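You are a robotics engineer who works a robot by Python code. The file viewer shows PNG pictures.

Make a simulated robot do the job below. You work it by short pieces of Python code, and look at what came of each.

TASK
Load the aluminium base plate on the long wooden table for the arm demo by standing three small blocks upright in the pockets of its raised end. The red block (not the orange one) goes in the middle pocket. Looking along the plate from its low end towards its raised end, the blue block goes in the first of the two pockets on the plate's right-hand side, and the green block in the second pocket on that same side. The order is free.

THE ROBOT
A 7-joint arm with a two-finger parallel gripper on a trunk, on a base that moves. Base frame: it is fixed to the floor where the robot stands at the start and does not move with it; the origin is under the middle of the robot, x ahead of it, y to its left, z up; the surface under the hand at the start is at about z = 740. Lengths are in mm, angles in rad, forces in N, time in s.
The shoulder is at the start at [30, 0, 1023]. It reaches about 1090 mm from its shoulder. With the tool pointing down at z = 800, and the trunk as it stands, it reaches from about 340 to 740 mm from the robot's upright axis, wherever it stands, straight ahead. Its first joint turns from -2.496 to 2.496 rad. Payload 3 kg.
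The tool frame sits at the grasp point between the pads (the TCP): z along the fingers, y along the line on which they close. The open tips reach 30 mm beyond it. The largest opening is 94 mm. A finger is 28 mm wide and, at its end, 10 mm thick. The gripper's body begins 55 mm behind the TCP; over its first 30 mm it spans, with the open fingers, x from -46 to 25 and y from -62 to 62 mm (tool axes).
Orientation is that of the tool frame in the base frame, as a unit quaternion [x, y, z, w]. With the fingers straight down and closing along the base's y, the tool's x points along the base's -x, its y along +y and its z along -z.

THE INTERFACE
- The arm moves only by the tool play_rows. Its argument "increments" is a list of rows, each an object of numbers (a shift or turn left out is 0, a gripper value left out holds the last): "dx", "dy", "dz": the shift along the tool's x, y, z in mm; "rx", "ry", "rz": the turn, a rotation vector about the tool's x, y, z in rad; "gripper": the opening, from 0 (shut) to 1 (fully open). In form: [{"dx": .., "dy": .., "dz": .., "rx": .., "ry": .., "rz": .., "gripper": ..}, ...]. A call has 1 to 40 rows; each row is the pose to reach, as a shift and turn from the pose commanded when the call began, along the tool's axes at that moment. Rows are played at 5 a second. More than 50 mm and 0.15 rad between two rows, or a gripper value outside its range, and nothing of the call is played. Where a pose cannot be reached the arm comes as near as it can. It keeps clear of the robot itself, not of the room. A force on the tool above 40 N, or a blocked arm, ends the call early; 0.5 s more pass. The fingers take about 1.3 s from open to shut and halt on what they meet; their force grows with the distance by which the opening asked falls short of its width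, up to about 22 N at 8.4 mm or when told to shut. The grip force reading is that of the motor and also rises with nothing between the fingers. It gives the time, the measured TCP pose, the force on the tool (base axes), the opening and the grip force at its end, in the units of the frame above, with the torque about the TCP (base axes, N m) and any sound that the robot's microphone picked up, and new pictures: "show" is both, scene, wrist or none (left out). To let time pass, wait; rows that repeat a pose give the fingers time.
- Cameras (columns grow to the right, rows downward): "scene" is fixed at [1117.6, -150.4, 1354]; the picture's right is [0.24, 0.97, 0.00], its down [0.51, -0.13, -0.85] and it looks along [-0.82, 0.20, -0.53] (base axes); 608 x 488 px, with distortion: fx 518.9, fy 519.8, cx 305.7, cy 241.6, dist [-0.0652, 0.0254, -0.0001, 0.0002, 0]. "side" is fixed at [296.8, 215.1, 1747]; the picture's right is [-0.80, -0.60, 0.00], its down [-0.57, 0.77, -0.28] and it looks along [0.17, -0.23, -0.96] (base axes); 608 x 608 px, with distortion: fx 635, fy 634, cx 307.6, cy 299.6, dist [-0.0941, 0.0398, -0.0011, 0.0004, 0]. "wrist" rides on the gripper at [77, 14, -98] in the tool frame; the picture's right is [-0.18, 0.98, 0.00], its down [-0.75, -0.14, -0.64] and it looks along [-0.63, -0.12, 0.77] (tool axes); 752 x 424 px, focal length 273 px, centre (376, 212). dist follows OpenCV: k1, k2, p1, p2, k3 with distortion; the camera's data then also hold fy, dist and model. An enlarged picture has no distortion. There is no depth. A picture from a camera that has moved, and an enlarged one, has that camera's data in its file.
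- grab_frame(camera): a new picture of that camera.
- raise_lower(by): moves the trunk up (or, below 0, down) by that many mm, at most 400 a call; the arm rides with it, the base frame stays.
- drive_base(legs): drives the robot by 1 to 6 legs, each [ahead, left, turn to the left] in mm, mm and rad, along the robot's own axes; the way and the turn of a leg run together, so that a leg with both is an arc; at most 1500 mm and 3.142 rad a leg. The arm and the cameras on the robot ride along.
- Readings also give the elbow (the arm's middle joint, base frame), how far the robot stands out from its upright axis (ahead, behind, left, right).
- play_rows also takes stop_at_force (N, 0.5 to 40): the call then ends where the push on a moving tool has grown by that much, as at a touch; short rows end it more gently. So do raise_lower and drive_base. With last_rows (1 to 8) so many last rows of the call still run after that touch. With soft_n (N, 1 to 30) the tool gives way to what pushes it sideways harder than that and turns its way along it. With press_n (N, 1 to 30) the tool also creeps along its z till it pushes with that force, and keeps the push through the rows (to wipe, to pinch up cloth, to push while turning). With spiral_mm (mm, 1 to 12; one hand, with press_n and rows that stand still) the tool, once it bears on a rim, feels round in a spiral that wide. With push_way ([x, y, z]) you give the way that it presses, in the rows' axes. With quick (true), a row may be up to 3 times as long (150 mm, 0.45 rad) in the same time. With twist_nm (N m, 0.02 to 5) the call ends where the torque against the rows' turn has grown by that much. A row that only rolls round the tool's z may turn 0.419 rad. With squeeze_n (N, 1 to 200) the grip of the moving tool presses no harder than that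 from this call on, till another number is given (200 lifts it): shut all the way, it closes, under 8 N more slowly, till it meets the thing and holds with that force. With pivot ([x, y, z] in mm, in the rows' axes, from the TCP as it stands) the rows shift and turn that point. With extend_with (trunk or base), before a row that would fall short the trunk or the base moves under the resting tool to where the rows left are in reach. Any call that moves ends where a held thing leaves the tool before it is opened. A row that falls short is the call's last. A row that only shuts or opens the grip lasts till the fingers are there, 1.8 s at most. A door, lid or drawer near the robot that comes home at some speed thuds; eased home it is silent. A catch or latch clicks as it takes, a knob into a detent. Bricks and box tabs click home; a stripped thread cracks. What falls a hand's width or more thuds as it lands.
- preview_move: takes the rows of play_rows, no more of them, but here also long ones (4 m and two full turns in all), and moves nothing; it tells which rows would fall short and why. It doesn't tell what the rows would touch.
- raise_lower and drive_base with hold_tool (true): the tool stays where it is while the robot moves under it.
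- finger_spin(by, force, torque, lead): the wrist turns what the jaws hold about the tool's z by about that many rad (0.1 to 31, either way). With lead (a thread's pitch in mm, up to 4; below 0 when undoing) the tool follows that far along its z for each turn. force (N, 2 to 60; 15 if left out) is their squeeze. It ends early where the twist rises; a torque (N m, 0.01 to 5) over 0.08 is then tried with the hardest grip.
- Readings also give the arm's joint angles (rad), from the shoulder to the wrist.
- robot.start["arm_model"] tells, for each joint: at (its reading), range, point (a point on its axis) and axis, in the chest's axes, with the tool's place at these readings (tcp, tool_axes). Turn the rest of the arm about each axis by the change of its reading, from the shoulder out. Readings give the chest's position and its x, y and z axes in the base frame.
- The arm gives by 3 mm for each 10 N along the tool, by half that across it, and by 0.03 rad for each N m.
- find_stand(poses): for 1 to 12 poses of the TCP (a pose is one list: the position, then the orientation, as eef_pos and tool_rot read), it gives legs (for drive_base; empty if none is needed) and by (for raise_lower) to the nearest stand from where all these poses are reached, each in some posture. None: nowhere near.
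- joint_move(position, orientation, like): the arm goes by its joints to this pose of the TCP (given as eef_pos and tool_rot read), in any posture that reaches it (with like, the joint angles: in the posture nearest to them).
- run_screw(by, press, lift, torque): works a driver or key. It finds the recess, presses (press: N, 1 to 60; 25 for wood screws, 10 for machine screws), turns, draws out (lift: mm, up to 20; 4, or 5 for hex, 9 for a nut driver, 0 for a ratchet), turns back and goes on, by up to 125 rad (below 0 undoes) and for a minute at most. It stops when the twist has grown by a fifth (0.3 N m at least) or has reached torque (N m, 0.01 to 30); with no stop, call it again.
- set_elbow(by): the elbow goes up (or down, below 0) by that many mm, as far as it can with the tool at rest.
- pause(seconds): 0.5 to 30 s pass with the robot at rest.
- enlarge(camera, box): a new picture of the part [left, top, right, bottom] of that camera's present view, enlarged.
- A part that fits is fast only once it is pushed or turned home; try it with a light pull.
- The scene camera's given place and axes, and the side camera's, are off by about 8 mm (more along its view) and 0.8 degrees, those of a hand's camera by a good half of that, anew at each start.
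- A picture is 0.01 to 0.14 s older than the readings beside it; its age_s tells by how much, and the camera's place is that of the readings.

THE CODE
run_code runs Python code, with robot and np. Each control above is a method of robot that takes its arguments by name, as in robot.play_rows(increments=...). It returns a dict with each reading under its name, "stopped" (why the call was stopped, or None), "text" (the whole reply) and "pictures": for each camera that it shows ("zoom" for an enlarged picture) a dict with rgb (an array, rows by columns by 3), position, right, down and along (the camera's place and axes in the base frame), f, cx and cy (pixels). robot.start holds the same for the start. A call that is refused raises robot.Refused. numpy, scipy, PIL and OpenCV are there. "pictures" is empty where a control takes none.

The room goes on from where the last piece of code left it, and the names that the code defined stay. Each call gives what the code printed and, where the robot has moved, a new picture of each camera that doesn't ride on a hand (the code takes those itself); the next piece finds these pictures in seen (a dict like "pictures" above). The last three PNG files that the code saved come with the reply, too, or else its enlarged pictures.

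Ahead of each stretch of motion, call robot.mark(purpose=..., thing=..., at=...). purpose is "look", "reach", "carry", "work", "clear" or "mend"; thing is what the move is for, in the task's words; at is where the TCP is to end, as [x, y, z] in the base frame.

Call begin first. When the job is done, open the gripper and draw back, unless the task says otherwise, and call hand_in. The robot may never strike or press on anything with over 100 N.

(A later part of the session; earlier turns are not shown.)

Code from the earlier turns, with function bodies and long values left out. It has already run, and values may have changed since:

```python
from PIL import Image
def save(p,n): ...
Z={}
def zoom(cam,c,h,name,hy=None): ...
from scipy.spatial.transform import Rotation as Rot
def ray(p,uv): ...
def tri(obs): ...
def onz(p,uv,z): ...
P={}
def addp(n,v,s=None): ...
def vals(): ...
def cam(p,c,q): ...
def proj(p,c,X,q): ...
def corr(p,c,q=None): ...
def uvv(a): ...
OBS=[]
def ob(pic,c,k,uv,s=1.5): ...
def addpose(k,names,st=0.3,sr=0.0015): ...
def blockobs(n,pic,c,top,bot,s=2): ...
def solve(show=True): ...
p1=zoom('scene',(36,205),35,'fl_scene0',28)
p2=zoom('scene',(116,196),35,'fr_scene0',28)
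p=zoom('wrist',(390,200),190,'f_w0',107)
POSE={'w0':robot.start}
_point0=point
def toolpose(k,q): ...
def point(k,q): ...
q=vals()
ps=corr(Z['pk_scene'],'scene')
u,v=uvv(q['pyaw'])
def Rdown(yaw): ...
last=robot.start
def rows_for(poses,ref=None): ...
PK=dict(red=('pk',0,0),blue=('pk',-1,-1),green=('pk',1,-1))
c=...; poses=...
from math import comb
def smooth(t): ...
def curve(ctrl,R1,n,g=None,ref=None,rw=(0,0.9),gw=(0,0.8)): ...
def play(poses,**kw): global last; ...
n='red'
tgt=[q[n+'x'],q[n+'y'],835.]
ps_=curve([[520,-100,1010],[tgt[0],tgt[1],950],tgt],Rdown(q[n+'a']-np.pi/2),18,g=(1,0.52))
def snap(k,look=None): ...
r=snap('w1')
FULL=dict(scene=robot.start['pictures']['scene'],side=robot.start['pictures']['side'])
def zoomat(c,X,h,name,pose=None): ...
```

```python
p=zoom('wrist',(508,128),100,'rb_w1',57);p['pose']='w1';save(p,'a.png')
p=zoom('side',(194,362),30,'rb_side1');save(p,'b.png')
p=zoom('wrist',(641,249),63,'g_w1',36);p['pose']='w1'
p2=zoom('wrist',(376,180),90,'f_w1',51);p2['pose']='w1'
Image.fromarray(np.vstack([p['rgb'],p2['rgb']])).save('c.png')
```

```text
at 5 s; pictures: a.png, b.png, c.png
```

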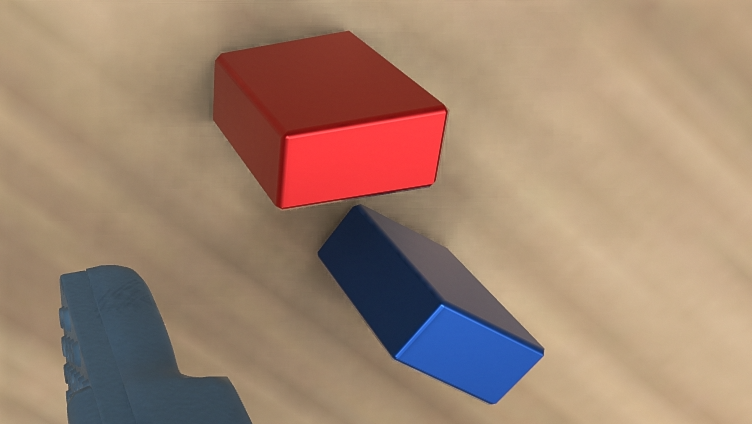

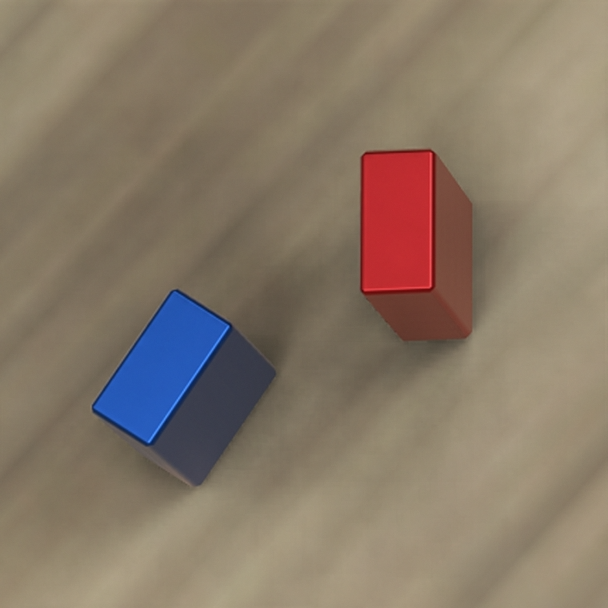

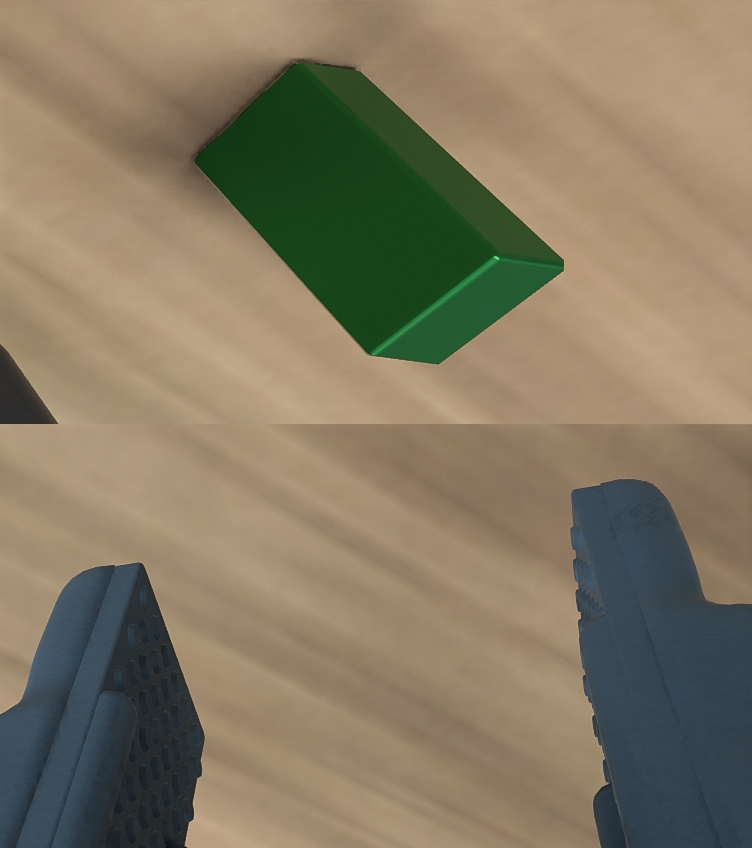

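```python
q=vals()
c=onz(corr(Z['rb_side1'],'side'),(398,221),q['tz']+q['H']);print(c)
addp('red2x',c[0]);addp('red2y',c[1]);addp('red2a',q['reda'])
blockobs('red2','rb_side1','side',[(361,151),(435,148),(435,292),(360,295)],[(472,203),(472,338),(401,341)])
blockobs('blue','rb_side1','side',[(175,287),(233,325),(151,447),(90,409)],[(277,373),(197,488)])
blockobs('red2','rb_w1','wrist',[(284,133),(448,107),(435,187),(279,210)],[(216,54),(350,30),(213,120)])
blockobs('blue','rb_w1','wrist',[(442,302),(546,351),(494,406),(393,357)],[(357,203),(317,253),(447,248)])
blockobs('green','g_w1','wrist',[(497,255),(567,264),(438,366),(369,355)],[(297,61),(357,68),(193,160)])
for k,uv in {(1,-1):(141,562-424),(-1,-1):(205,738-424),(1,1):(571,490-424)}.items(): ob('f_w1','wrist',('tip','w1')+k,uv,2.5)
ob('red_s1','scene',('tip','w1',-1,1),(407,167),2);ob('red_s1','scene',('tip','w1',1,1),(325,130),2.5)
for k,uv in {(-1,1):(343,215),(-1,-1):(380,233),(1,-1):(416,187)}.items(): ob('red_s1','scene',('red2',)+k+(0,),uv,2)
solve();q=vals()
for a,b in(('red2','blue'),('blue','red2')):
    u,v=uvv(q[a+'a']);c=point((a,0,0,1),q)
    print(a,c,np.degrees(q[a+'a']),[(round((point((b,i,j,1),q)-c)@u,1),round((point((b,i,j,1),q)-c)@v,1)) for i in(-1,1) for j in(-1,1)])
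```

```text
[543.55 152.29 780.15]
cost 132.6229213574255 265
scene_t0=2.152±1.7; scene_r0=-0.004708±0.0024; scene_t1=-11.96±2; scene_r1=0.007163±0.002; scene_t2=-8.096±0.98; scene_r2=-0.006124±0.00097; side_t0=2.445±2.6; side_r0=0.002254±0.0024; side_t1=3.615±2.5; side_r1=6.431e-05±0.0026; side_t2=-4.576±1.6; side_r2=6.185e-05±0.0016; wrist_t0=-0.7661±0.33; wrist_r0=0.005622±0.0021; wrist_t1=-2.81±0.57; wrist_r1=0.005004±0.0017; wrist_t2=5.449±0.8; wrist_r2=-0.002942±0.0016; px=469±0.49; py=-56.12±0.34; pz=806.3±0.88; pyaw=1.501±0.0019; pa=32.25±0.13; pb=45±0.15; sa=67.21±0.17; sb=79.67±0.21; L=22.35±0.09; W=11.32±0.083; H=39.31±0.18; tz=741±0.92; redx=597.9±0.47; redy=106.2±0.44; reda=2.269±0.0077; bluex=557.5±0.51; bluey=193.3±0.52; bluea=1.655±0.0057; greenx=572.6±0.68; greeny=357.9±0.75; greena=0.3349±0.0068; su=1.355±0.19; sv=-1.004±0.22; sz=0.2264±0.31; fw=13.6±0.15; fd=1.049±0.18; fz=30.02±0.68; red2x=543±0.48; red2y=153.8±0.47; red2a=2.251±0.0067
f_w0 ('tip', 'w0', 1, 1) [2.83 0.58]
red_s1 ('tip', 'w1', -1, 1) [1.06 5.02]
red_s1 ('tip', 'w1', 1, 1) [-10.81  -2.79]
red2 [542.96 153.8  780.3 ] 128.99429607468016 [(np.float64(9.1), np.float64(-34.6)), (np.float64(15.5), np.float64(-25.2)), (np.float64(27.6), np.float64(-47.1)), (np.float64(34.0), np.float64(-37.8))]
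blue [557.51 193.32 780.3 ] 94.83977256236344 [(np.float64(-44.2), np.float64(6.9)), (np.float64(-50.6), np.float64(16.2)), (np.float64(-25.7), np.float64(19.4)), (np.float64(-32.1), np.float64(28.8))]
at 5 s; pictures: none, as the robot has not moved
```

```python
OBS[:]=[o for o in OBS if not(o[0]=='red_s1' and o[2]==('tip','w1',1,1))]
solve(False);q=vals()
n='red2';tgt=[q[n+'x'],q[n+'y'],824.]
robot.mark(purpose='reach',thing='red block',at=[tgt[0],tgt[1],791])
play(curve([[tgt[0],tgt[1],838],tgt],Rdown(q[n+'a']-np.pi/2),6))
snap('w2');save(Z['w2'],'a.png')
from PIL import ImageDraw
def overlay(name,c,blocks=(),pockets=(),q=None):
    q=q or vals();im=Image.fromarray(Z[name]['rgb']).convert('RGB');d=ImageDraw.Draw(im)
    for b in blocks:
        for h in(0,1):
            pts=proj(Z[name],c,np.array([point((b,i,j,h),q) for i,j in[(-1,-1),(1,-1),(1,1),(-1,1)]]),q)
            for x,y in pts: d.ellipse([x-1.5,y-1.5,x+1.5,y+1.5],fill=(255,255,0))
    u,v=uvv(q['pyaw'])
    for k in pockets:
        c0=point(k,q);pts=proj(Z[name],c,np.array([c0+i*16*u+j*10.4*v for i,j in[(-1,-1),(1,-1),(1,1),(-1,1),(-1,-1)]]),q)
        d.line([tuple(x) for x in pts],fill=(255,0,255))
    return im
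zoomat('wrist',[tgt[0],tgt[1]+12,775],110,'rb_w2','w2');overlay('rb_w2','wrist',['red2','blue']).save('b.png')
zoomat('scene',[tgt[0],tgt[1]+10,785],42,'red_s2');overlay('red_s2','scene',['red2','blue']).save('c.png')
```

```text
t: 6.2
eef_pos: [541.6, 151.9, 824.6]
tool_rot: [-0.335, 0.942, 0.0, -0.001]
force: [0.4, -0.2, 0.7]
ft_torque: [-0.03, 0.0, 0.01]
opening: 50.0
gripper_force: 0.0
joint angles: [-0.18, 0.356, -0.119, 0.387, 0.23, 0.173, -0.496]
elbow: [442.7, 133.9, 1267.3]
joints allow a turn about the tool's z of: [3.491, -2.793]
trunk travel left (down, up): [-115.0, 275.0]
robot x, y, heading: [-1.7, -1.9, 0.002]
stands out: [598.0, 265.0, 248.0, 235.0]
chest position: [3.1, 1.6, 1108.2]
chest axes: [[1.0, 0.0, -0.0027], [0.0, 1.0, -0.0018], [0.0027, 0.0018, 1.0]]
at 6 s; pictures: scene, side, a.png, b.png, c.png
```

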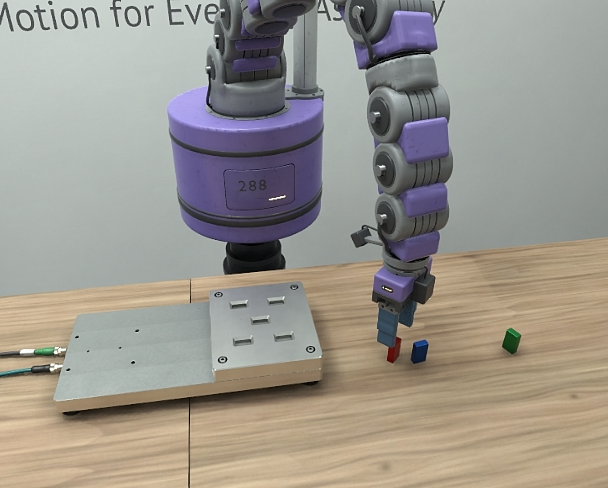

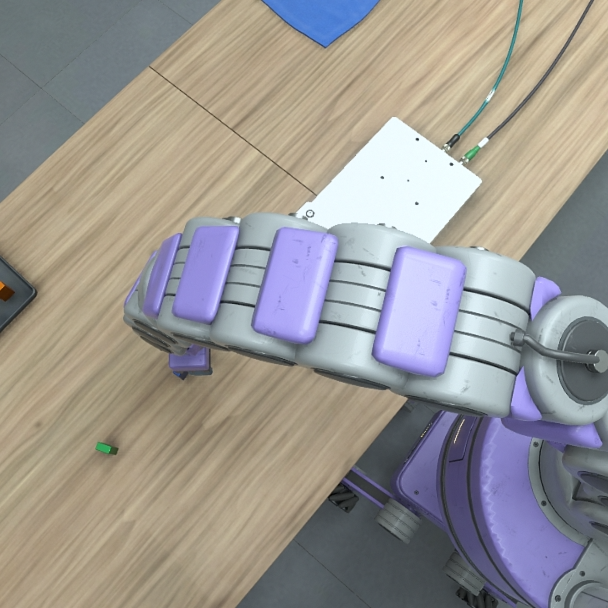

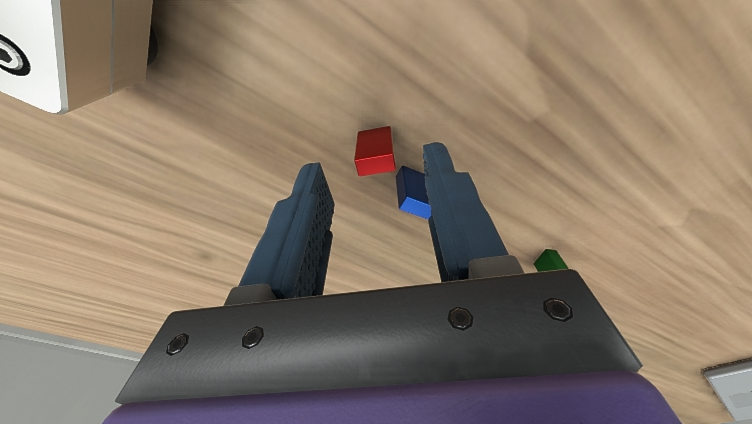

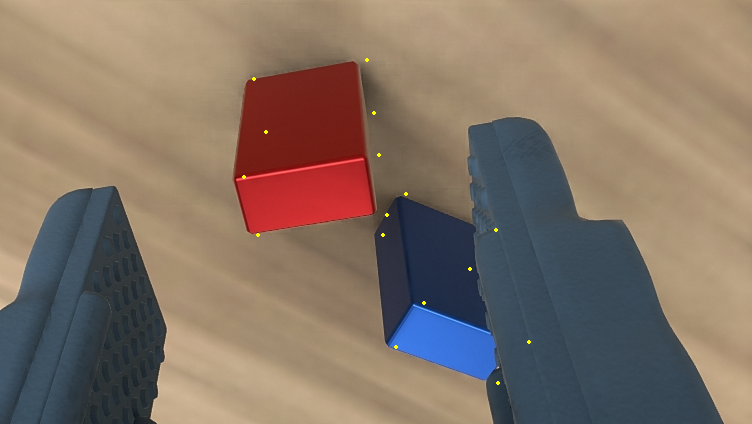

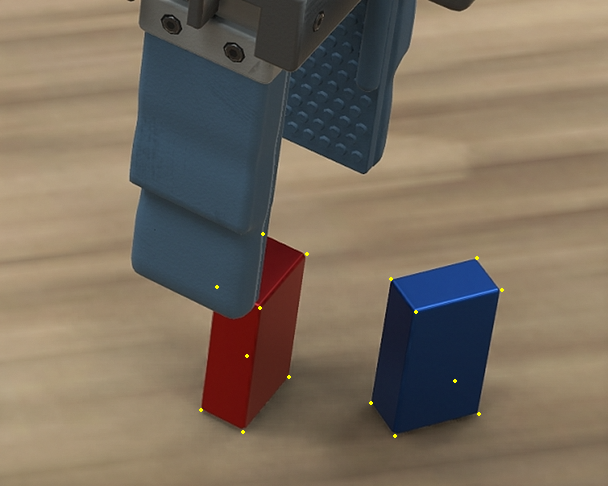

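```python
def addpose(k,names,st=0.9,sr=0.003):
    for i in range(3): addp(f'{k}_t{i}',0.,st);addp(f'{k}_r{i}',0.,sr)
    for n in names: Z[n]['pose']=k
for k in('w0','w1','w2'):
    for i in range(3): P[f'{k}_t{i}'][2]=0.9;P[f'{k}_r{i}'][2]=0.003
blockobs('red2','rb_w2','wrist',[(234,178),(368,156),(376,214),(246,235)],[(246,80),(358,61)])
for k,uv in {(-1,1,0):(399,195),(-1,-1,0):(375,235),(-1,1,1):(414,302),(-1,-1,1):(385,346)}.items(): ob('rb_w2','wrist',('blue',)+k,uv,2)
ob('red_s2','scene',('tip','w2',-1,1),(366,175),2.5)
for k,uv in {(-1,1,0):(201,410),(-1,-1,0):(244,431),(1,-1,0):(289,376),(1,-1,1):(306,254)}.items(): ob('red_s2','scene',('red2',)+k,uv,2)
solve();q=vals()
def rel(k,X,a=None):
    q=vals();T,R=toolpose(k,q);d=R.T@(X-T)
    print(k,'true-read',T-POSE[k]['eef_pos'],'rel',d,'tool z',R[:,2]*1000,'yaw',np.degrees(np.arctan2(R[1,1],R[0,1])),None if a is None else np.degrees(a))
for k in('w0','w1','w2'): rel(k,point(('red2',0,0,1),q),q['red2a'])
```

```text
cost 82.47636159986506 299
scene_t0=1.879±1.9; scene_r0=-0.005451±0.0024; scene_t1=-11.46±2; scene_r1=0.00743±0.0023; scene_t2=-9.595±1.4; scene_r2=-0.004101±0.0013; side_t0=0.8454±2.7; side_r0=0.001733±0.0024; side_t1=2.498±2.5; side_r1=0.001291±0.0026; side_t2=-4.053±2; side_r2=0.002046±0.0021; wrist_t0=-0.6704±0.4; wrist_r0=0.004632±0.0024; wrist_t1=-2.854±0.6; wrist_r1=0.002677±0.0023; wrist_t2=5.698±0.82; wrist_r2=-0.002426±0.0018; px=469.7±0.64; py=-56.67±0.47; pz=805.4±0.95; pyaw=1.5±0.0024; pa=32.3±0.14; pb=45.04±0.15; sa=67.3±0.18; sb=79.73±0.23; L=22.39±0.089; W=11.32±0.08; H=39.41±0.18; tz=739.8±0.99; redx=599.1±0.69; redy=105.5±0.68; reda=2.267±0.0078; bluex=558.9±0.75; bluey=192.7±0.77; bluea=1.653±0.0058; greenx=574.4±0.99; greeny=357.4±1; greena=0.3333±0.007; su=1.352±0.19; sv=-1.02±0.22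; sz=0.2323±0.31; fw=13.77±0.15; fd=1.027±0.18; fz=30±0.68; red2x=544.2±0.71; red2y=153.2±0.71; red2a=2.249±0.0059
w0 true-read [ 0.47 -1.89  0.34] rel [-123.65  451.97  260.26] tool z [  -1.58    3.05 -999.99] yaw 90.14149884137326 128.86720442087636
w1 true-read [ 0.67 -1.41 -0.47] rel [11.5  72.61 54.  ] tool z [   5.81   -6.96 -999.96] yaw 129.65315614863977 128.86720442087636
w2 true-read [-0.41  0.46  0.18] rel [-2.94 -1.3  45.6 ] tool z [   -2.06    -0.77 -1000.  ] yaw 129.17835162908617 128.86720442087636
at 6 s; pictures: none, as the robot has not moved
```

```python
def goal(k,X):
    T,R=toolpose(k,vals());return np.array(X,float)-(T-POSE[k]['eef_pos'])
tgt=goal('w2',point(('red2',0,0,1),q)+[0,0,10.5]);Rg=Rdown(q['red2a']-np.pi/2);print(tgt)
robot.mark(purpose='reach',thing='red block',at=list(map(float,tgt)))
ps_=curve([tgt+[0,0,22],tgt],Rg,5,g=(0.52,0.42),gw=(0.2,1))
play(ps_+[(tgt,Rg,0.36),(tgt,Rg,0.0)])
snap('w3');save(Z['w3'],'a.png')
p=zoom('wrist',(380,175),110,'rb_w3',62);p['pose']='w3';overlay('rb_w3','wrist',['red2','blue']).save('b.png')
zoomat('scene',[tgt[0],tgt[1]+10,775],42,'red_s3');overlay('red_s3','scene',['red2','blue']).save('c.png')
```

```text
[544.6  152.72 789.49]
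t: 8.2
eef_pos: [545.7, 153.2, 790.5]
tool_rot: [-0.331, 0.944, 0.0, -0.001]
force: [0.6, -0.9, 0.6]
mean force: [0.13, 0.21, 0.23]
ft_torque: [0.0, 0.03, 0.0]
opening: 22.0
gripper_force: 22.7
joint angles: [-0.162, 0.387, -0.129, 0.374, 0.222, 0.161, -0.469]
elbow: [451.0, 134.4, 1231.4]
joints allow a turn about the tool's z of: [3.491, -2.618]
trunk travel left (down, up): [-115.0, 275.0]
robot x, y, heading: [-1.7, -1.9, 0.002]
stands out: [602.0, 265.0, 248.0, 235.0]
chest position: [3.2, 1.5, 1108.2]
chest axes: [[1.0, 0.0, -0.0028], [0.0, 1.0, -0.0017], [0.0028, 0.0017, 1.0]]
at 8 s; pictures: scene, side, a.png, b.png, c.png
```

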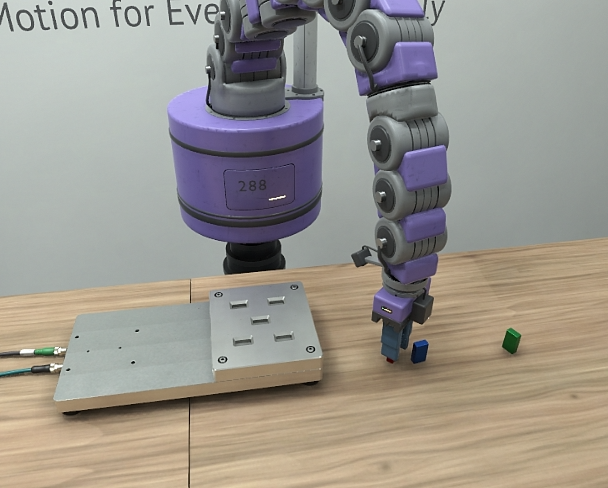

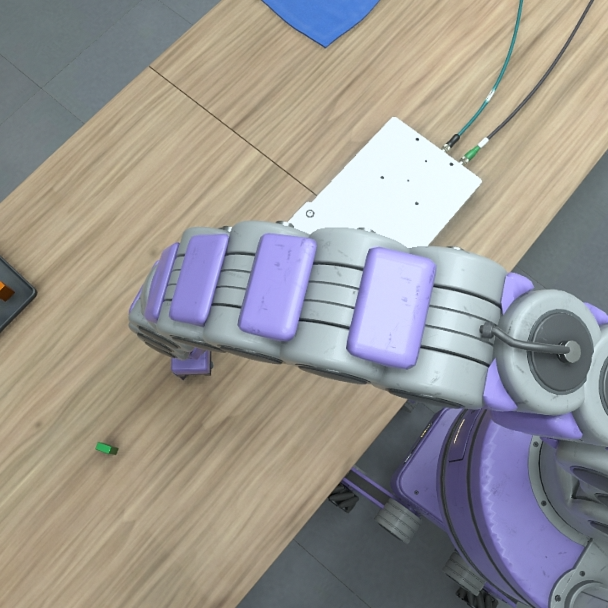

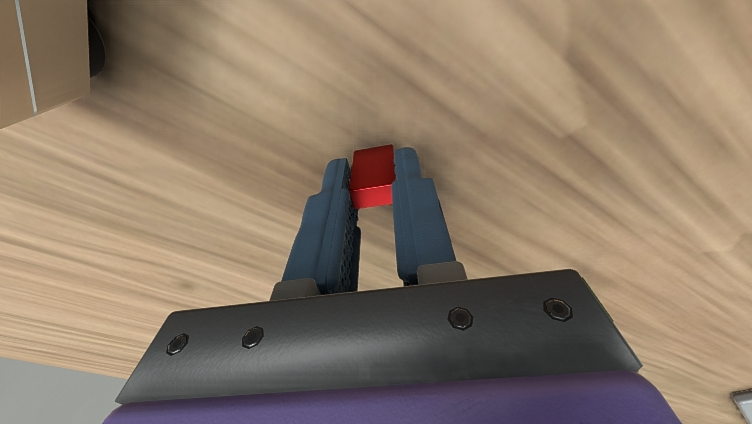

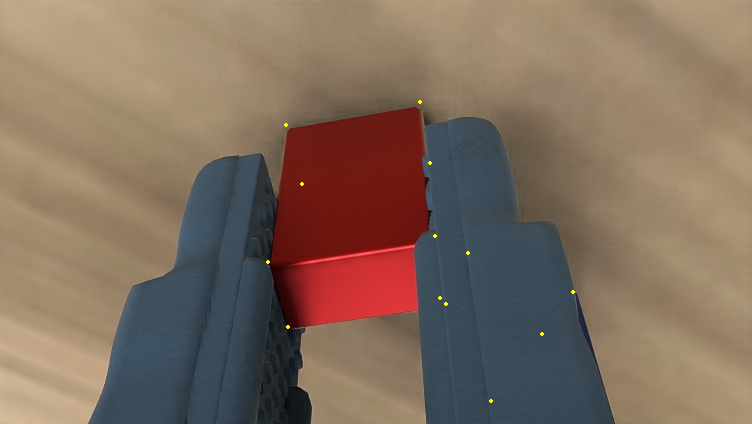

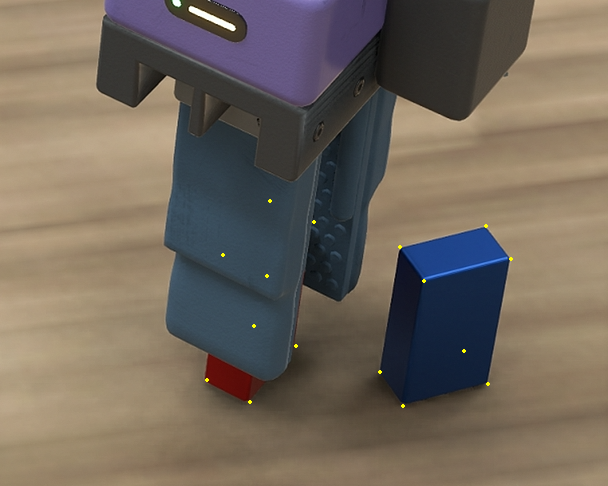

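```python
Rp=Rdown(q['pyaw']-np.pi/2)
def carry(n,nrows,h1=940,h2=945):
    q=vals();c=point(PK[n],q);tgt=c+[0,0,50.5+11];s=np.array(last['eef_pos'])
    ps_=curve([[s[0],s[1],h1],[c[0],c[1],h2],tgt],Rdown(q['pyaw']-np.pi/2),nrows,rw=(0.2,0.9))
    return ps_,c
ps_,c=carry('red',14)
A=np.array([p[0] for p in ps_]);print(A)
assert all(a[2]>880 for a in A if -30<a[1]<70)
robot.mark(purpose='carry',thing='red block',at=[float(c[0]),float(c[1]),float(c[2]+40.5)])
play(ps_)
snap('w4');save(Z['w4'],'a.png')
p=zoom('wrist',(378,160),110,'pk_w4',62);p['pose']='w4';overlay('pk_w4','wrist',pockets=PK.values()).save('b.png')
zoomat('scene',c+[10,0,5],42,'pk_s4');overlay('pk_s4','scene',pockets=PK.values()).save('c.png')
```

```text
[[545.68 153.13 795.14]
 [545.33 152.18 808.08]
 [543.95 148.35 827.58]
 [540.56 139.01 851.02]
 [534.48 122.2  874.6 ]
 [525.78  98.18 894.5 ]
 [515.3   69.22 908.41]
 [504.07  38.18 915.66]
 [493.04   7.71 916.31]
 [483.15 -19.61 910.58]
 [475.46 -40.85 898.98]
 [471.1  -52.91 883.92]
 [469.83 -56.41 871.55]
 [469.74 -56.67 866.92]]
t: 11.4
eef_pos: [469.5, -56.6, 865.1]
tool_rot: [0.037, 0.999, -0.001, -0.001]
force: [0.4, -0.5, -0.5]
ft_torque: [0.0, 0.02, 0.02]
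opening: 22.0
gripper_force: 22.2
joint angles: [0.157, 0.274, -0.058, 0.508, 0.272, 0.096, -0.26]
elbow: [414.2, -37.6, 1319.0]
joints allow a turn about the tool's z of: [3.84, -3.665]
trunk travel left (down, up): [-115.0, 275.0]
robot x, y, heading: [-1.7, -1.9, 0.002]
stands out: [528.0, 265.0, 246.0, 235.0]
chest position: [3.6, -0.4, 1106.8]
chest axes: [[1.0, -0.0001, -0.0025], [0.0001, 1.0, -0.0002], [0.0025, 0.0002, 1.0]]
at 11 s; pictures: scene, side, a.png, b.png, c.png
```

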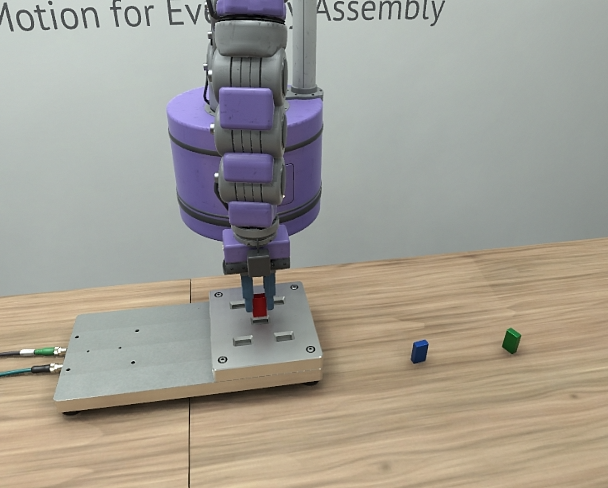

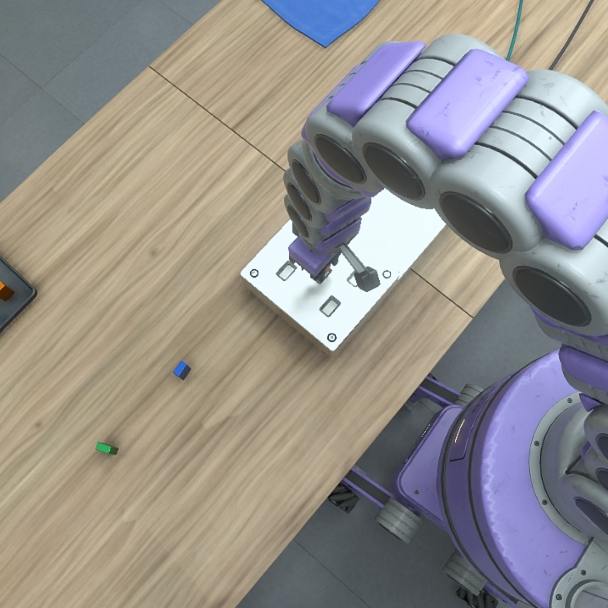

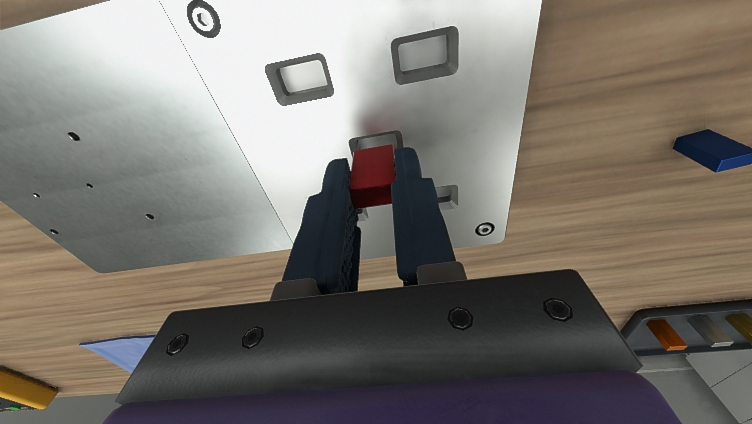

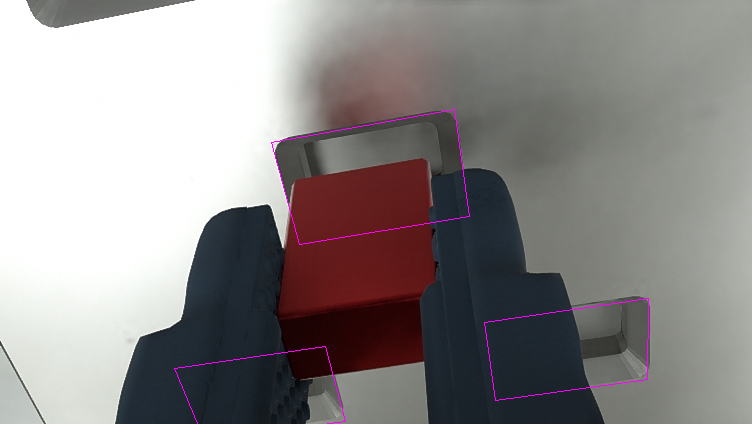

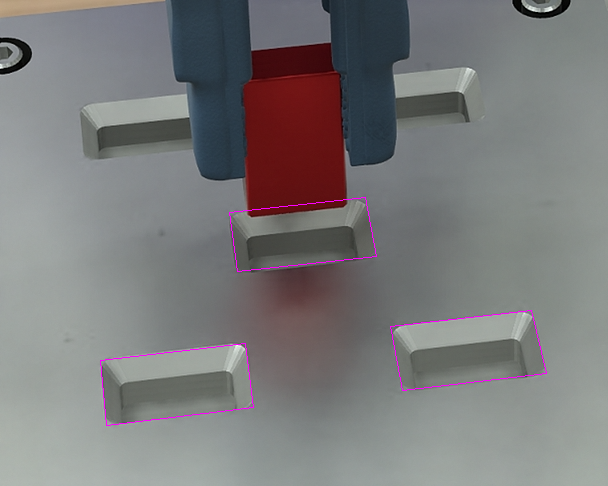

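```python
_point1=point
def heldpose(k,q):
    T,R=toolpose(k,q);Rb=R@Rot.from_rotvec([q[f'h{k}r{i}'] for i in range(3)]).as_matrix()
    return T+R@np.array([q[f'h{k}t{i}'] for i in range(3)]),Rb
def point(k,q):
    if k[0]=='held':
        B,Rb=heldpose(k[1],q);return B+Rb@np.array([k[3]*q['W']/2,k[2]*q['L']/2,-k[4]*q['H']])
    if k[0]=='rim':
        u,v=uvv(q['pyaw']);return _point1(('pk',k[1],k[2]),q)+k[3]*q['ra']*u+k[4]*q['rb']*v
    return _point1(k,q)
addp('ra',16.,.3);addp('rb',10.4,.3)
def addheld(k,z=50.7):
    for i,(m,s) in enumerate([(0.,2),(0.,.3),(z,.7)]): addp(f'h{k}t{i}',m,s)
    for i,s in enumerate([.006,.02,.015]): addp(f'h{k}r{i}',0.,s)
addheld('w4')
for k,uv in {(-1,1,0):(293,181),(1,1,0):(428,158),(-1,1,1):(277,318)}.items(): ob('pk_w4','wrist',('held','w4')+k,uv,2)
for k,uv in {(-1,-1,0):(248,216),(1,-1,0):(347,207),(-1,-1,1):(243,81),(1,-1,1):(341,72)}.items(): ob('pk_s4','scene',('held','w4')+k,uv,1.5)
ob('pk_w4','wrist',('rim',0,0,-1,1),(273,141),2);ob('pk_w4','wrist',('rim',0,0,1,1),(455,109),2)
ob('pk_w4','wrist',('rim',1,-1,1,1),(650,295),2);ob('pk_w4','wrist',('rim',1,-1,1,-1),(649,378),2)
ob('w4','wrist',('sc',-1,1),(203.5,18.5),.8);ob('w4','wrist',('sc',1,-1),(484.5,229),.7)
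ob('w4','wrist',('pk',-1,1),(300,80),1);ob('w4','wrist',('pk',1,1),(425,56),1)
solve();q=vals()
def align(k,n):
    q=vals();B,Rb=heldpose(k,q);c=point(PK[n],q);u,v=uvv(q['pyaw'])
    print('bottom-pocket u,v,z',(B-c)@u,(B-c)@v,(B-c)[2],'axis',Rb[:,2]*1000,'yaw err deg',np.degrees(np.arctan2(Rb[1,1],Rb[0,1])-q['pyaw']));rel(k,c)
    return B,Rb,c
B,Rb,c=align('w4','red')
```

```text
cost 102.14570433935619 349
scene_t0=2.009±1.9; scene_r0=-0.005289±0.0023; scene_t1=-10.84±1.9; scene_r1=0.007482±0.0022; scene_t2=-9.216±1.3; scene_r2=-0.004272±0.0012; side_t0=1.106±2.7; side_r0=0.001876±0.0024; side_t1=3.058±2.5; side_r1=0.001001±0.0026; side_t2=-3.693±1.9; side_r2=0.001955±0.002; wrist_t0=-0.6096±0.36; wrist_r0=0.004719±0.0023; wrist_t1=-3.286±0.5; wrist_r1=0.003204±0.0021; wrist_t2=6.39±0.63; wrist_r2=-0.002227±0.0017; px=469.7±0.55; py=-56.47±0.43; pz=804.8±0.74; pyaw=1.5±0.0022; pa=32.31±0.13; pb=45.12±0.14; sa=67.3±0.18; sb=79.73±0.21; L=22.39±0.084; W=11.32±0.08; H=39.37±0.16; tz=739.1±0.79; redx=599±0.64; redy=105.8±0.63; reda=2.267±0.0078; bluex=558.8±0.71; bluey=193±0.72; bluea=1.653±0.0058; greenx=574.3±0.95; greeny=357.7±0.98; greena=0.3334±0.007; su=1.34±0.17; sv=-0.9157±0.19; sz=0.06433±0.29; fw=13.78±0.15; fd=0.9654±0.16; fz=30.54±0.55; red2x=544.1±0.66; red2y=153.4±0.66; red2a=2.249±0.0059; ra=15.96±0.18; rb=10.21±0.19; hw4t0=1.521±0.37; hw4t1=-0.4932±0.19; hw4t2=50.09±0.55; hw4r0=0.001151±0.0043; hw4r1=0.001538±0.0078; hw4r2=0.002973±0.01
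w4 ('pk', -1, 1) [0.34 1.99]
bottom-pocket u,v,z -0.9236133075727323 1.3593820772900795 10.419306898241302 axis [  -2.73   -3.37 -999.99] yaw err deg -0.3535856600621604
w4 true-read [ 0.35 -0.2   0.22] rel [ 0.15  0.46 60.51] tool z [   -1.11    -2.34 -1000.  ] yaw 85.74636069672981 None
at 11 s; pictures: none, as the robot has not moved
```

```python
def insert(k,n,depth=11.5):
    q=vals();B,Rb=heldpose(k,q);c=point(PK[n],q);T,R=toolpose(k,q)
    dR=Rdown(q['pyaw']-np.pi/2)@Rb.T
    R0=Rot.from_quat(last['tool_rot']).as_matrix();R1=dR@R0
    top=c+dR@(T-B)-(T-np.array(last['eef_pos']));h=(B-c)[2];s=np.array(last['eef_pos'])
    zs=[h-1.5,h-4.5]+list(np.linspace(h-4.5,-7,5)[1:])+[-8.6,-9.8,-10.7,-depth]
    poses=[]
    for i,z in enumerate(zs):
        f=min(1,(i+1)/2);p=s+(top-s)*f;p[2]=top[2]+z
        poses.append((p,Rot.from_rotvec(Rot.from_matrix(dR).as_rotvec()*f).as_matrix()@R0,None))
    robot.mark(purpose='carry',thing=n+' block',at=[float(top[0]),float(top[1]),float(top[2]-10.3)])
    print('TCP with bottom at rim',top)
    play(poses,stop_at_force=5);print('depth',top[2]-last['eef_pos'][2])
insert('w4','red')
snap('w5')
p=zoom('wrist',(378,160),110,'pk_w5',62);p['pose']='w5';overlay('pk_w5','wrist',pockets=PK.values()).save('b.png')
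save(zoomat('scene',c+[10,0,5],42,'pk_s5'),'c.png')
```

```text
TCP with bottom at rim [470.78 -55.93 854.69]
t: 13.7
eef_pos: [471.2, -56.2, 843.2]
tool_rot: [0.033, 0.999, 0.004, 0.001]
force: [-0.4, -0.1, -0.1]
ft_torque: [-0.01, -0.01, -0.01]
opening: 22.0
gripper_force: 22.3
joint angles: [0.157, 0.293, -0.044, 0.503, 0.26, 0.084, -0.276]
elbow: [423.8, -43.0, 1301.4]
joints allow a turn about the tool's z of: [3.84, -3.665]
trunk travel left (down, up): [-115.0, 275.0]
robot x, y, heading: [-1.7, -1.9, 0.002]
stands out: [529.0, 265.0, 246.0, 235.0]
chest position: [3.6, -0.5, 1106.8]
chest axes: [[1.0, 0.0, -0.0025], [0.0, 1.0, -0.0002], [0.0025, 0.0002, 1.0]]
depth 11.48628758009022
at 14 s; pictures: scene, side, b.png, c.png
```

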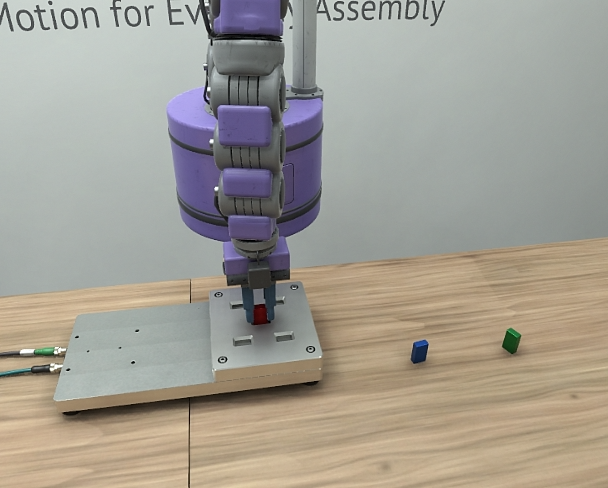

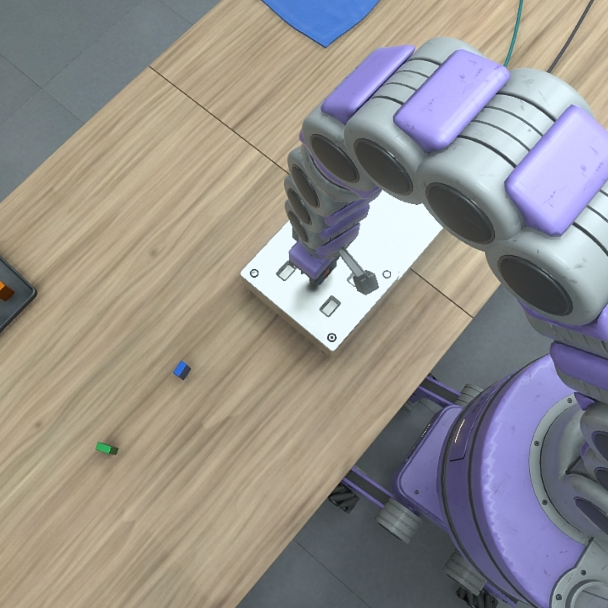

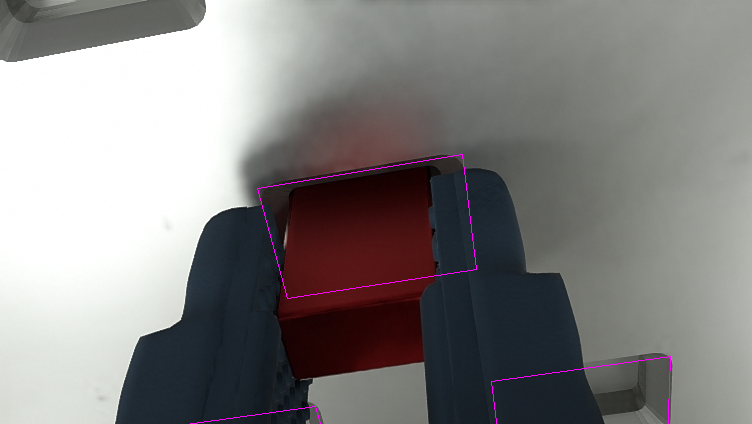

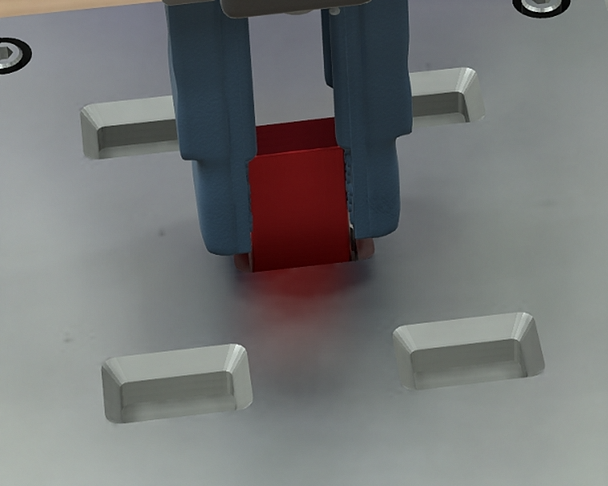

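```python
last=robot.play_rows(increments=[dict(dz=1.0),dict(dz=2.0),dict(dz=3.0)],stop_at_force=3);print(last['text'])
save(zoomat('scene',c+[10,0,5],42,'pk_s6'),'c.png')
```

```text
t: 14.7
eef_pos: [471.0, -56.3, 843.2]
tool_rot: [0.032, 0.999, 0.004, 0.001]
force: [0.2, 0.1, 0.9]
ft_torque: [-0.02, -0.04, 0.08]
opening: 22.0
gripper_force: 21.6
joint angles: [0.157, 0.293, -0.045, 0.503, 0.26, 0.084, -0.276]
elbow: [423.8, -43.0, 1301.4]
joints allow a turn about the tool's z of: [3.84, -3.665]
trunk travel left (down, up): [-115.0, 275.0]
robot x, y, heading: [-1.7, -1.9, 0.002]
stands out: [529.0, 265.0, 246.0, 235.0]
chest position: [3.4, -0.5, 1106.8]
chest axes: [[1.0, 0.0, -0.0024], [0.0, 1.0, -0.0002], [0.0024, 0.0002, 1.0]]
stopped in row 2: the force on the tool changed by as much as was asked; the commanded pose now lies on the row's line, as far along as the tool got
at 15 s; pictures: scene, side, c.png
```

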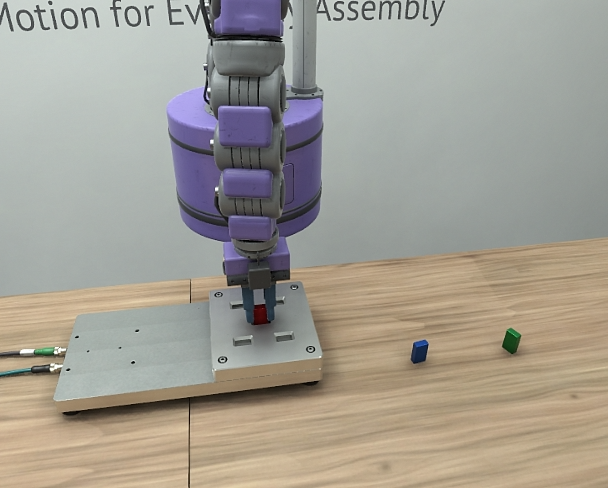

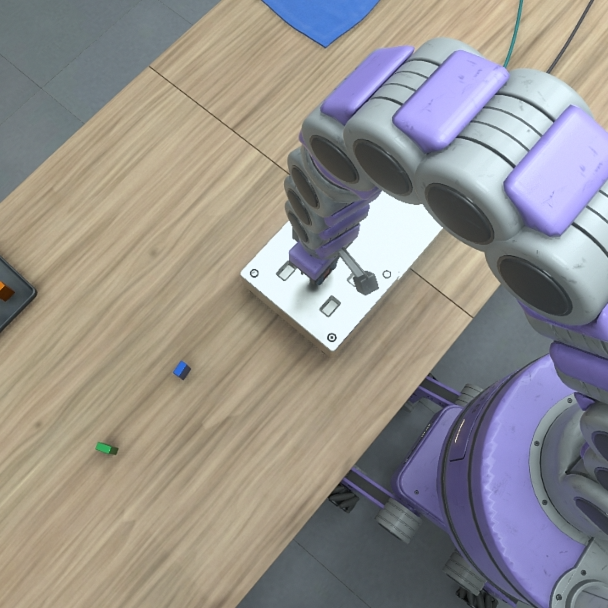

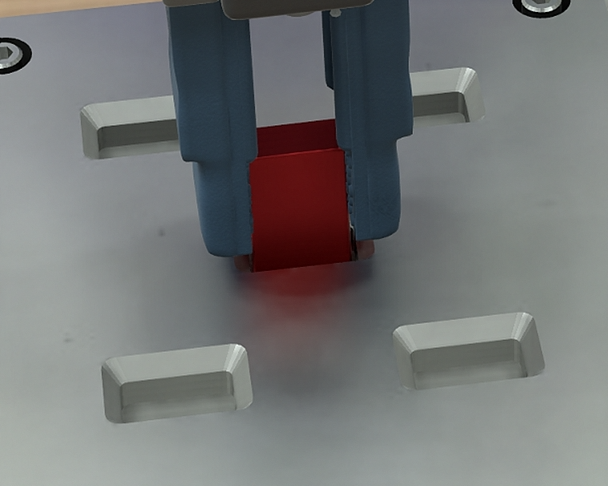

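```python
def release(n,up=38,g=0.46):
    s=np.array(last['eef_pos']);R=Rot.from_quat(last['tool_rot']).as_matrix();t=s+[0,0,up]
    robot.mark(purpose='clear',thing=n+' block',at=list(map(float,t)))
    play([(s,R,g)]+curve([t],R,max(4,int(up/18))))
release('red')
n='blue';tgt=np.array([q[n+'x'],q[n+'y'],824.]);s=np.array(last['eef_pos'])
robot.mark(purpose='reach',thing='blue block',at=[float(tgt[0]),float(tgt[1]),790])
ps_=curve([s+[0,0,25],[tgt[0],tgt[1],925],tgt],Rdown(q[n+'a']-np.pi/2),12,g=(0.46,0.52))
assert all(p[0][2]>875 for p in ps_ if p[0][1]<90)
play(ps_)
snap('w7');save(Z['w7'],'a.png')
p=zoom('wrist',(378,160),110,'b_w7',62);p['pose']='w7';overlay('b_w7','wrist',['blue']).save('b.png')
zoomat('scene',[tgt[0],tgt[1],785],42,'b_s7');p=zoomat('scene',c+[10,0,5],42,'pk_s7')
Image.fromarray(np.hstack([np.array(overlay('b_s7','scene',['blue'])),p['rgb']])).save('c.png')
```

```text
t: 17.0
eef_pos: [470.9, -56.4, 881.5]
tool_rot: [0.031, 1.0, 0.003, 0.001]
force: [0.1, -0.8, -0.5]
ft_torque: [-0.01, -0.01, -0.03]
opening: 43.1
gripper_force: 0.1
joint angles: [0.159, 0.262, -0.056, 0.508, 0.26, 0.112, -0.264]
elbow: [405.5, -39.4, 1336.2]
joints allow a turn about the tool's z of: [3.84, -3.665]
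trunk travel left (down, up): [-115.0, 275.0]
robot x, y, heading: [-1.7, -1.9, 0.002]
stands out: [530.0, 265.0, 246.0, 235.0]
chest position: [3.4, -0.4, 1106.8]
chest axes: [[1.0, 0.0, -0.0024], [0.0, 1.0, -0.0003], [0.0024, 0.0003, 1.0]]
t: 20.5
eef_pos: [559.5, 192.8, 825.3]
tool_rot: [-0.037, 0.999, 0.0, 0.0]
force: [0.6, -0.4, 0.4]
ft_torque: [0.01, 0.01, -0.02]
opening: 48.7
gripper_force: 0.1
joint angles: [-0.072, 0.374, -0.265, 0.337, 0.372, 0.216, 0.182]
elbow: [437.0, 161.1, 1253.1]
joints allow a turn about the tool's z of: [2.793, -3.316]
trunk travel left (down, up): [-115.0, 275.0]
robot x, y, heading: [-1.7, -1.9, 0.002]
stands out: [618.0, 265.0, 249.0, 235.0]
chest position: [3.4, 2.1, 1106.0]
chest axes: [[1.0, 0.0, -0.0027], [0.0, 1.0, -0.0018], [0.0027, 0.0018, 1.0]]
at 21 s; pictures: scene, side, a.png, b.png, c.png
```

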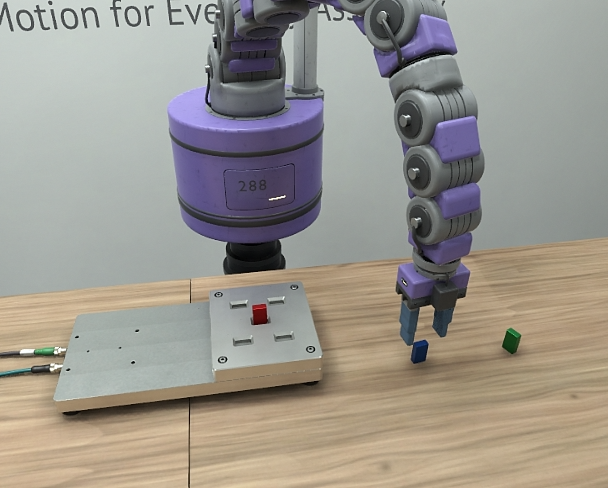

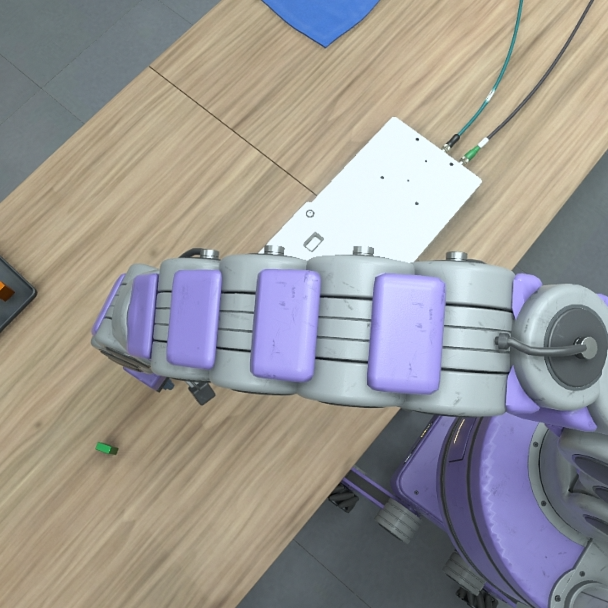

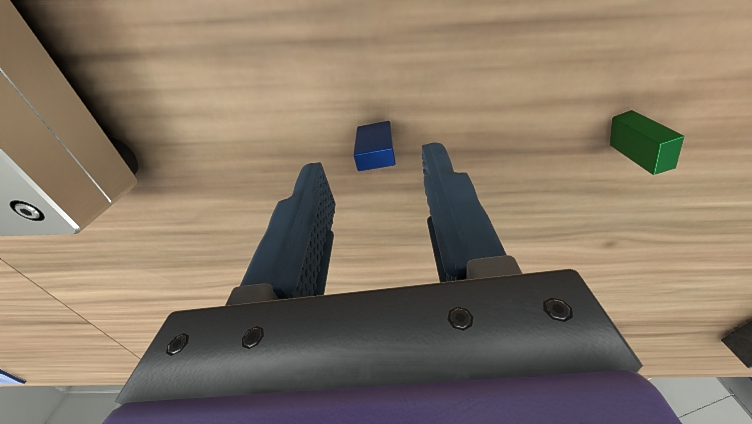

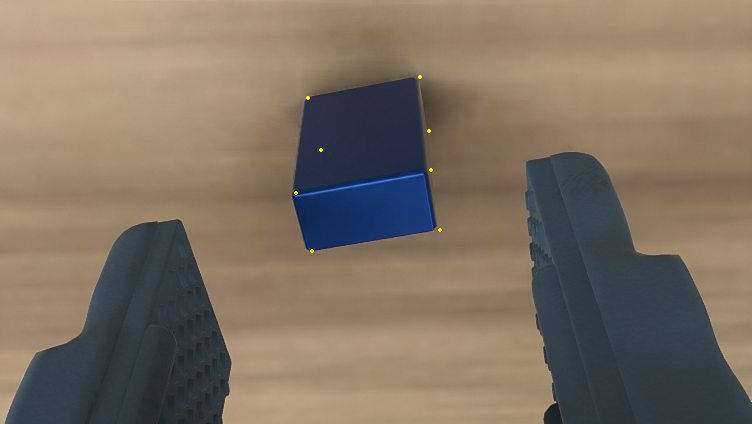

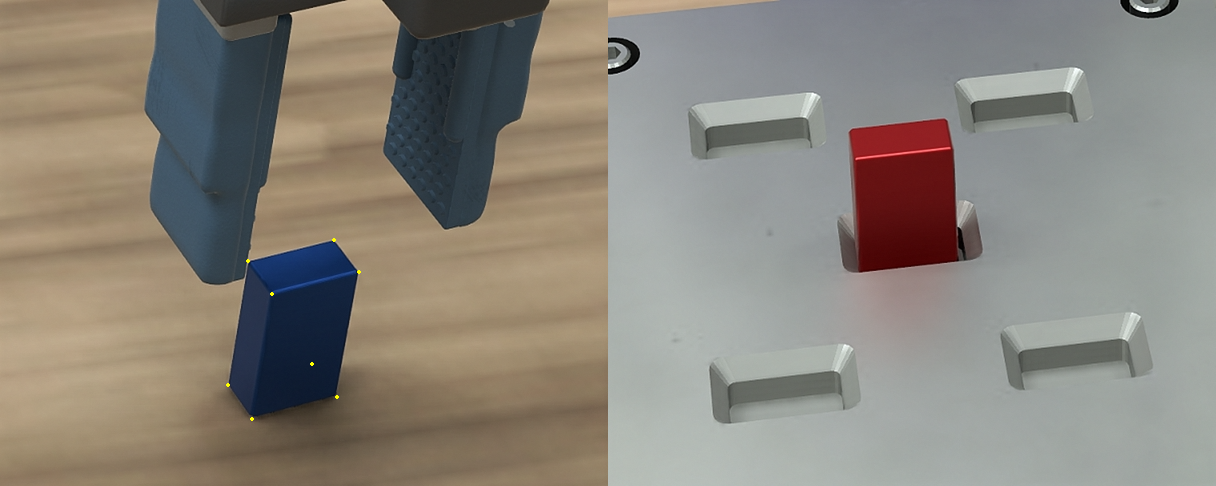

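```python
blockobs('blue','b_w7','wrist',[(292,195),(427,172),(436,231),(307,251)],[(305,98),(416,77)])
ob('b_s7','scene',('tip','w7',-1,1),(446,230),2.5);ob('b_s7','scene',('tip','w7',1,1),(383,152),2.5)
ob('w7','wrist',('sc',1,-1),(27,211),1.5)
solve(False);q=vals();rel('w7',point(('blue',0,0,1),q),q['bluea'])
def grasp(k,n,name):
    q=vals();tgt=goal(k,point((n,0,0,1),q)+[0,0,11]);Rg=Rdown(q[n+'a']-np.pi/2);print(tgt)
    assert np.linalg.norm((tgt-last['eef_pos'])[:2])<5
    robot.mark(purpose='reach',thing=name+' block',at=list(map(float,tgt)))
    play(curve([tgt+[0,0,22],tgt],Rg,5,g=(0.52,0.38),gw=(0.2,1))+[(tgt,Rg,0.0)])
    assert 20<last['opening']<24 and not last['stopped']
grasp('w7','blue','blue')
ps_,c=carry('blue',14,h1=955,h2=965)
A=np.array([p[0] for p in ps_]);assert all(a[2]>895 for a in A if -60<a[1]<70)
robot.mark(purpose='carry',thing='blue block',at=[float(c[0]),float(c[1]),float(c[2]+38.7)])
play(ps_)
snap('w8');save(Z['w8'],'a.png')
p=zoom('wrist',(378,160),110,'pk_w8',62);p['pose']='w8';overlay('pk_w8','wrist',pockets=PK.values()).save('b.png')
zoomat('scene',c+[0,10,10],42,'pk_s8');overlay('pk_s8','scene',pockets=PK.values()).save('c.png')
```

```text
w7 true-read [-0.09  0.47  0.12] rel [ 0.62 -0.46 46.91] tool z [    0.45     0.06 -1000.  ] yaw 94.29702700334968 94.62948749617615
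[558.94 192.29 789.39]
t: 22.3
eef_pos: [558.8, 194.7, 789.9]
tool_rot: [-0.042, 0.999, 0.0, 0.002]
force: [0.5, 0.5, -0.7]
ft_torque: [0.02, 0.01, 0.01]
opening: 21.9
gripper_force: 21.7
joint angles: [-0.049, 0.401, -0.278, 0.325, 0.333, 0.201, 0.218]
elbow: [444.7, 156.1, 1223.1]
joints allow a turn about the tool's z of: [2.793, -3.491]
trunk travel left (down, up): [-115.0, 275.0]
robot x, y, heading: [-1.7, -1.9, 0.002]
stands out: [618.0, 265.0, 250.0, 235.0]
chest position: [3.4, 2.2, 1106.0]
chest axes: [[1.0, 0.0, -0.0028], [0.0, 1.0, -0.0018], [0.0028, 0.0018, 1.0]]
t: 26.2
eef_pos: [515.3, -94.6, 864.8]
tool_rot: [0.033, 0.999, -0.001, 0.0]
force: [0.1, 0.7, -0.5]
ft_torque: [0.04, 0.02, 0.0]
opening: 21.9
gripper_force: 22.4
joint angles: [0.237, 0.302, -0.065, 0.449, 0.176, 0.148, -0.232]
elbow: [431.1, -68.2, 1313.6]
joints allow a turn about the tool's z of: [3.491, -3.316]
trunk travel left (down, up): [-115.0, 275.0]
robot x, y, heading: [-1.7, -1.9, 0.002]
stands out: [573.0, 265.0, 245.0, 235.0]
chest position: [3.0, -0.1, 1107.6]
chest axes: [[1.0, 0.0, -0.0026], [0.0, 1.0, 0.0], [0.0026, 0.0, 1.0]]
at 26 s; pictures: scene, side, a.png, b.png, c.png
```

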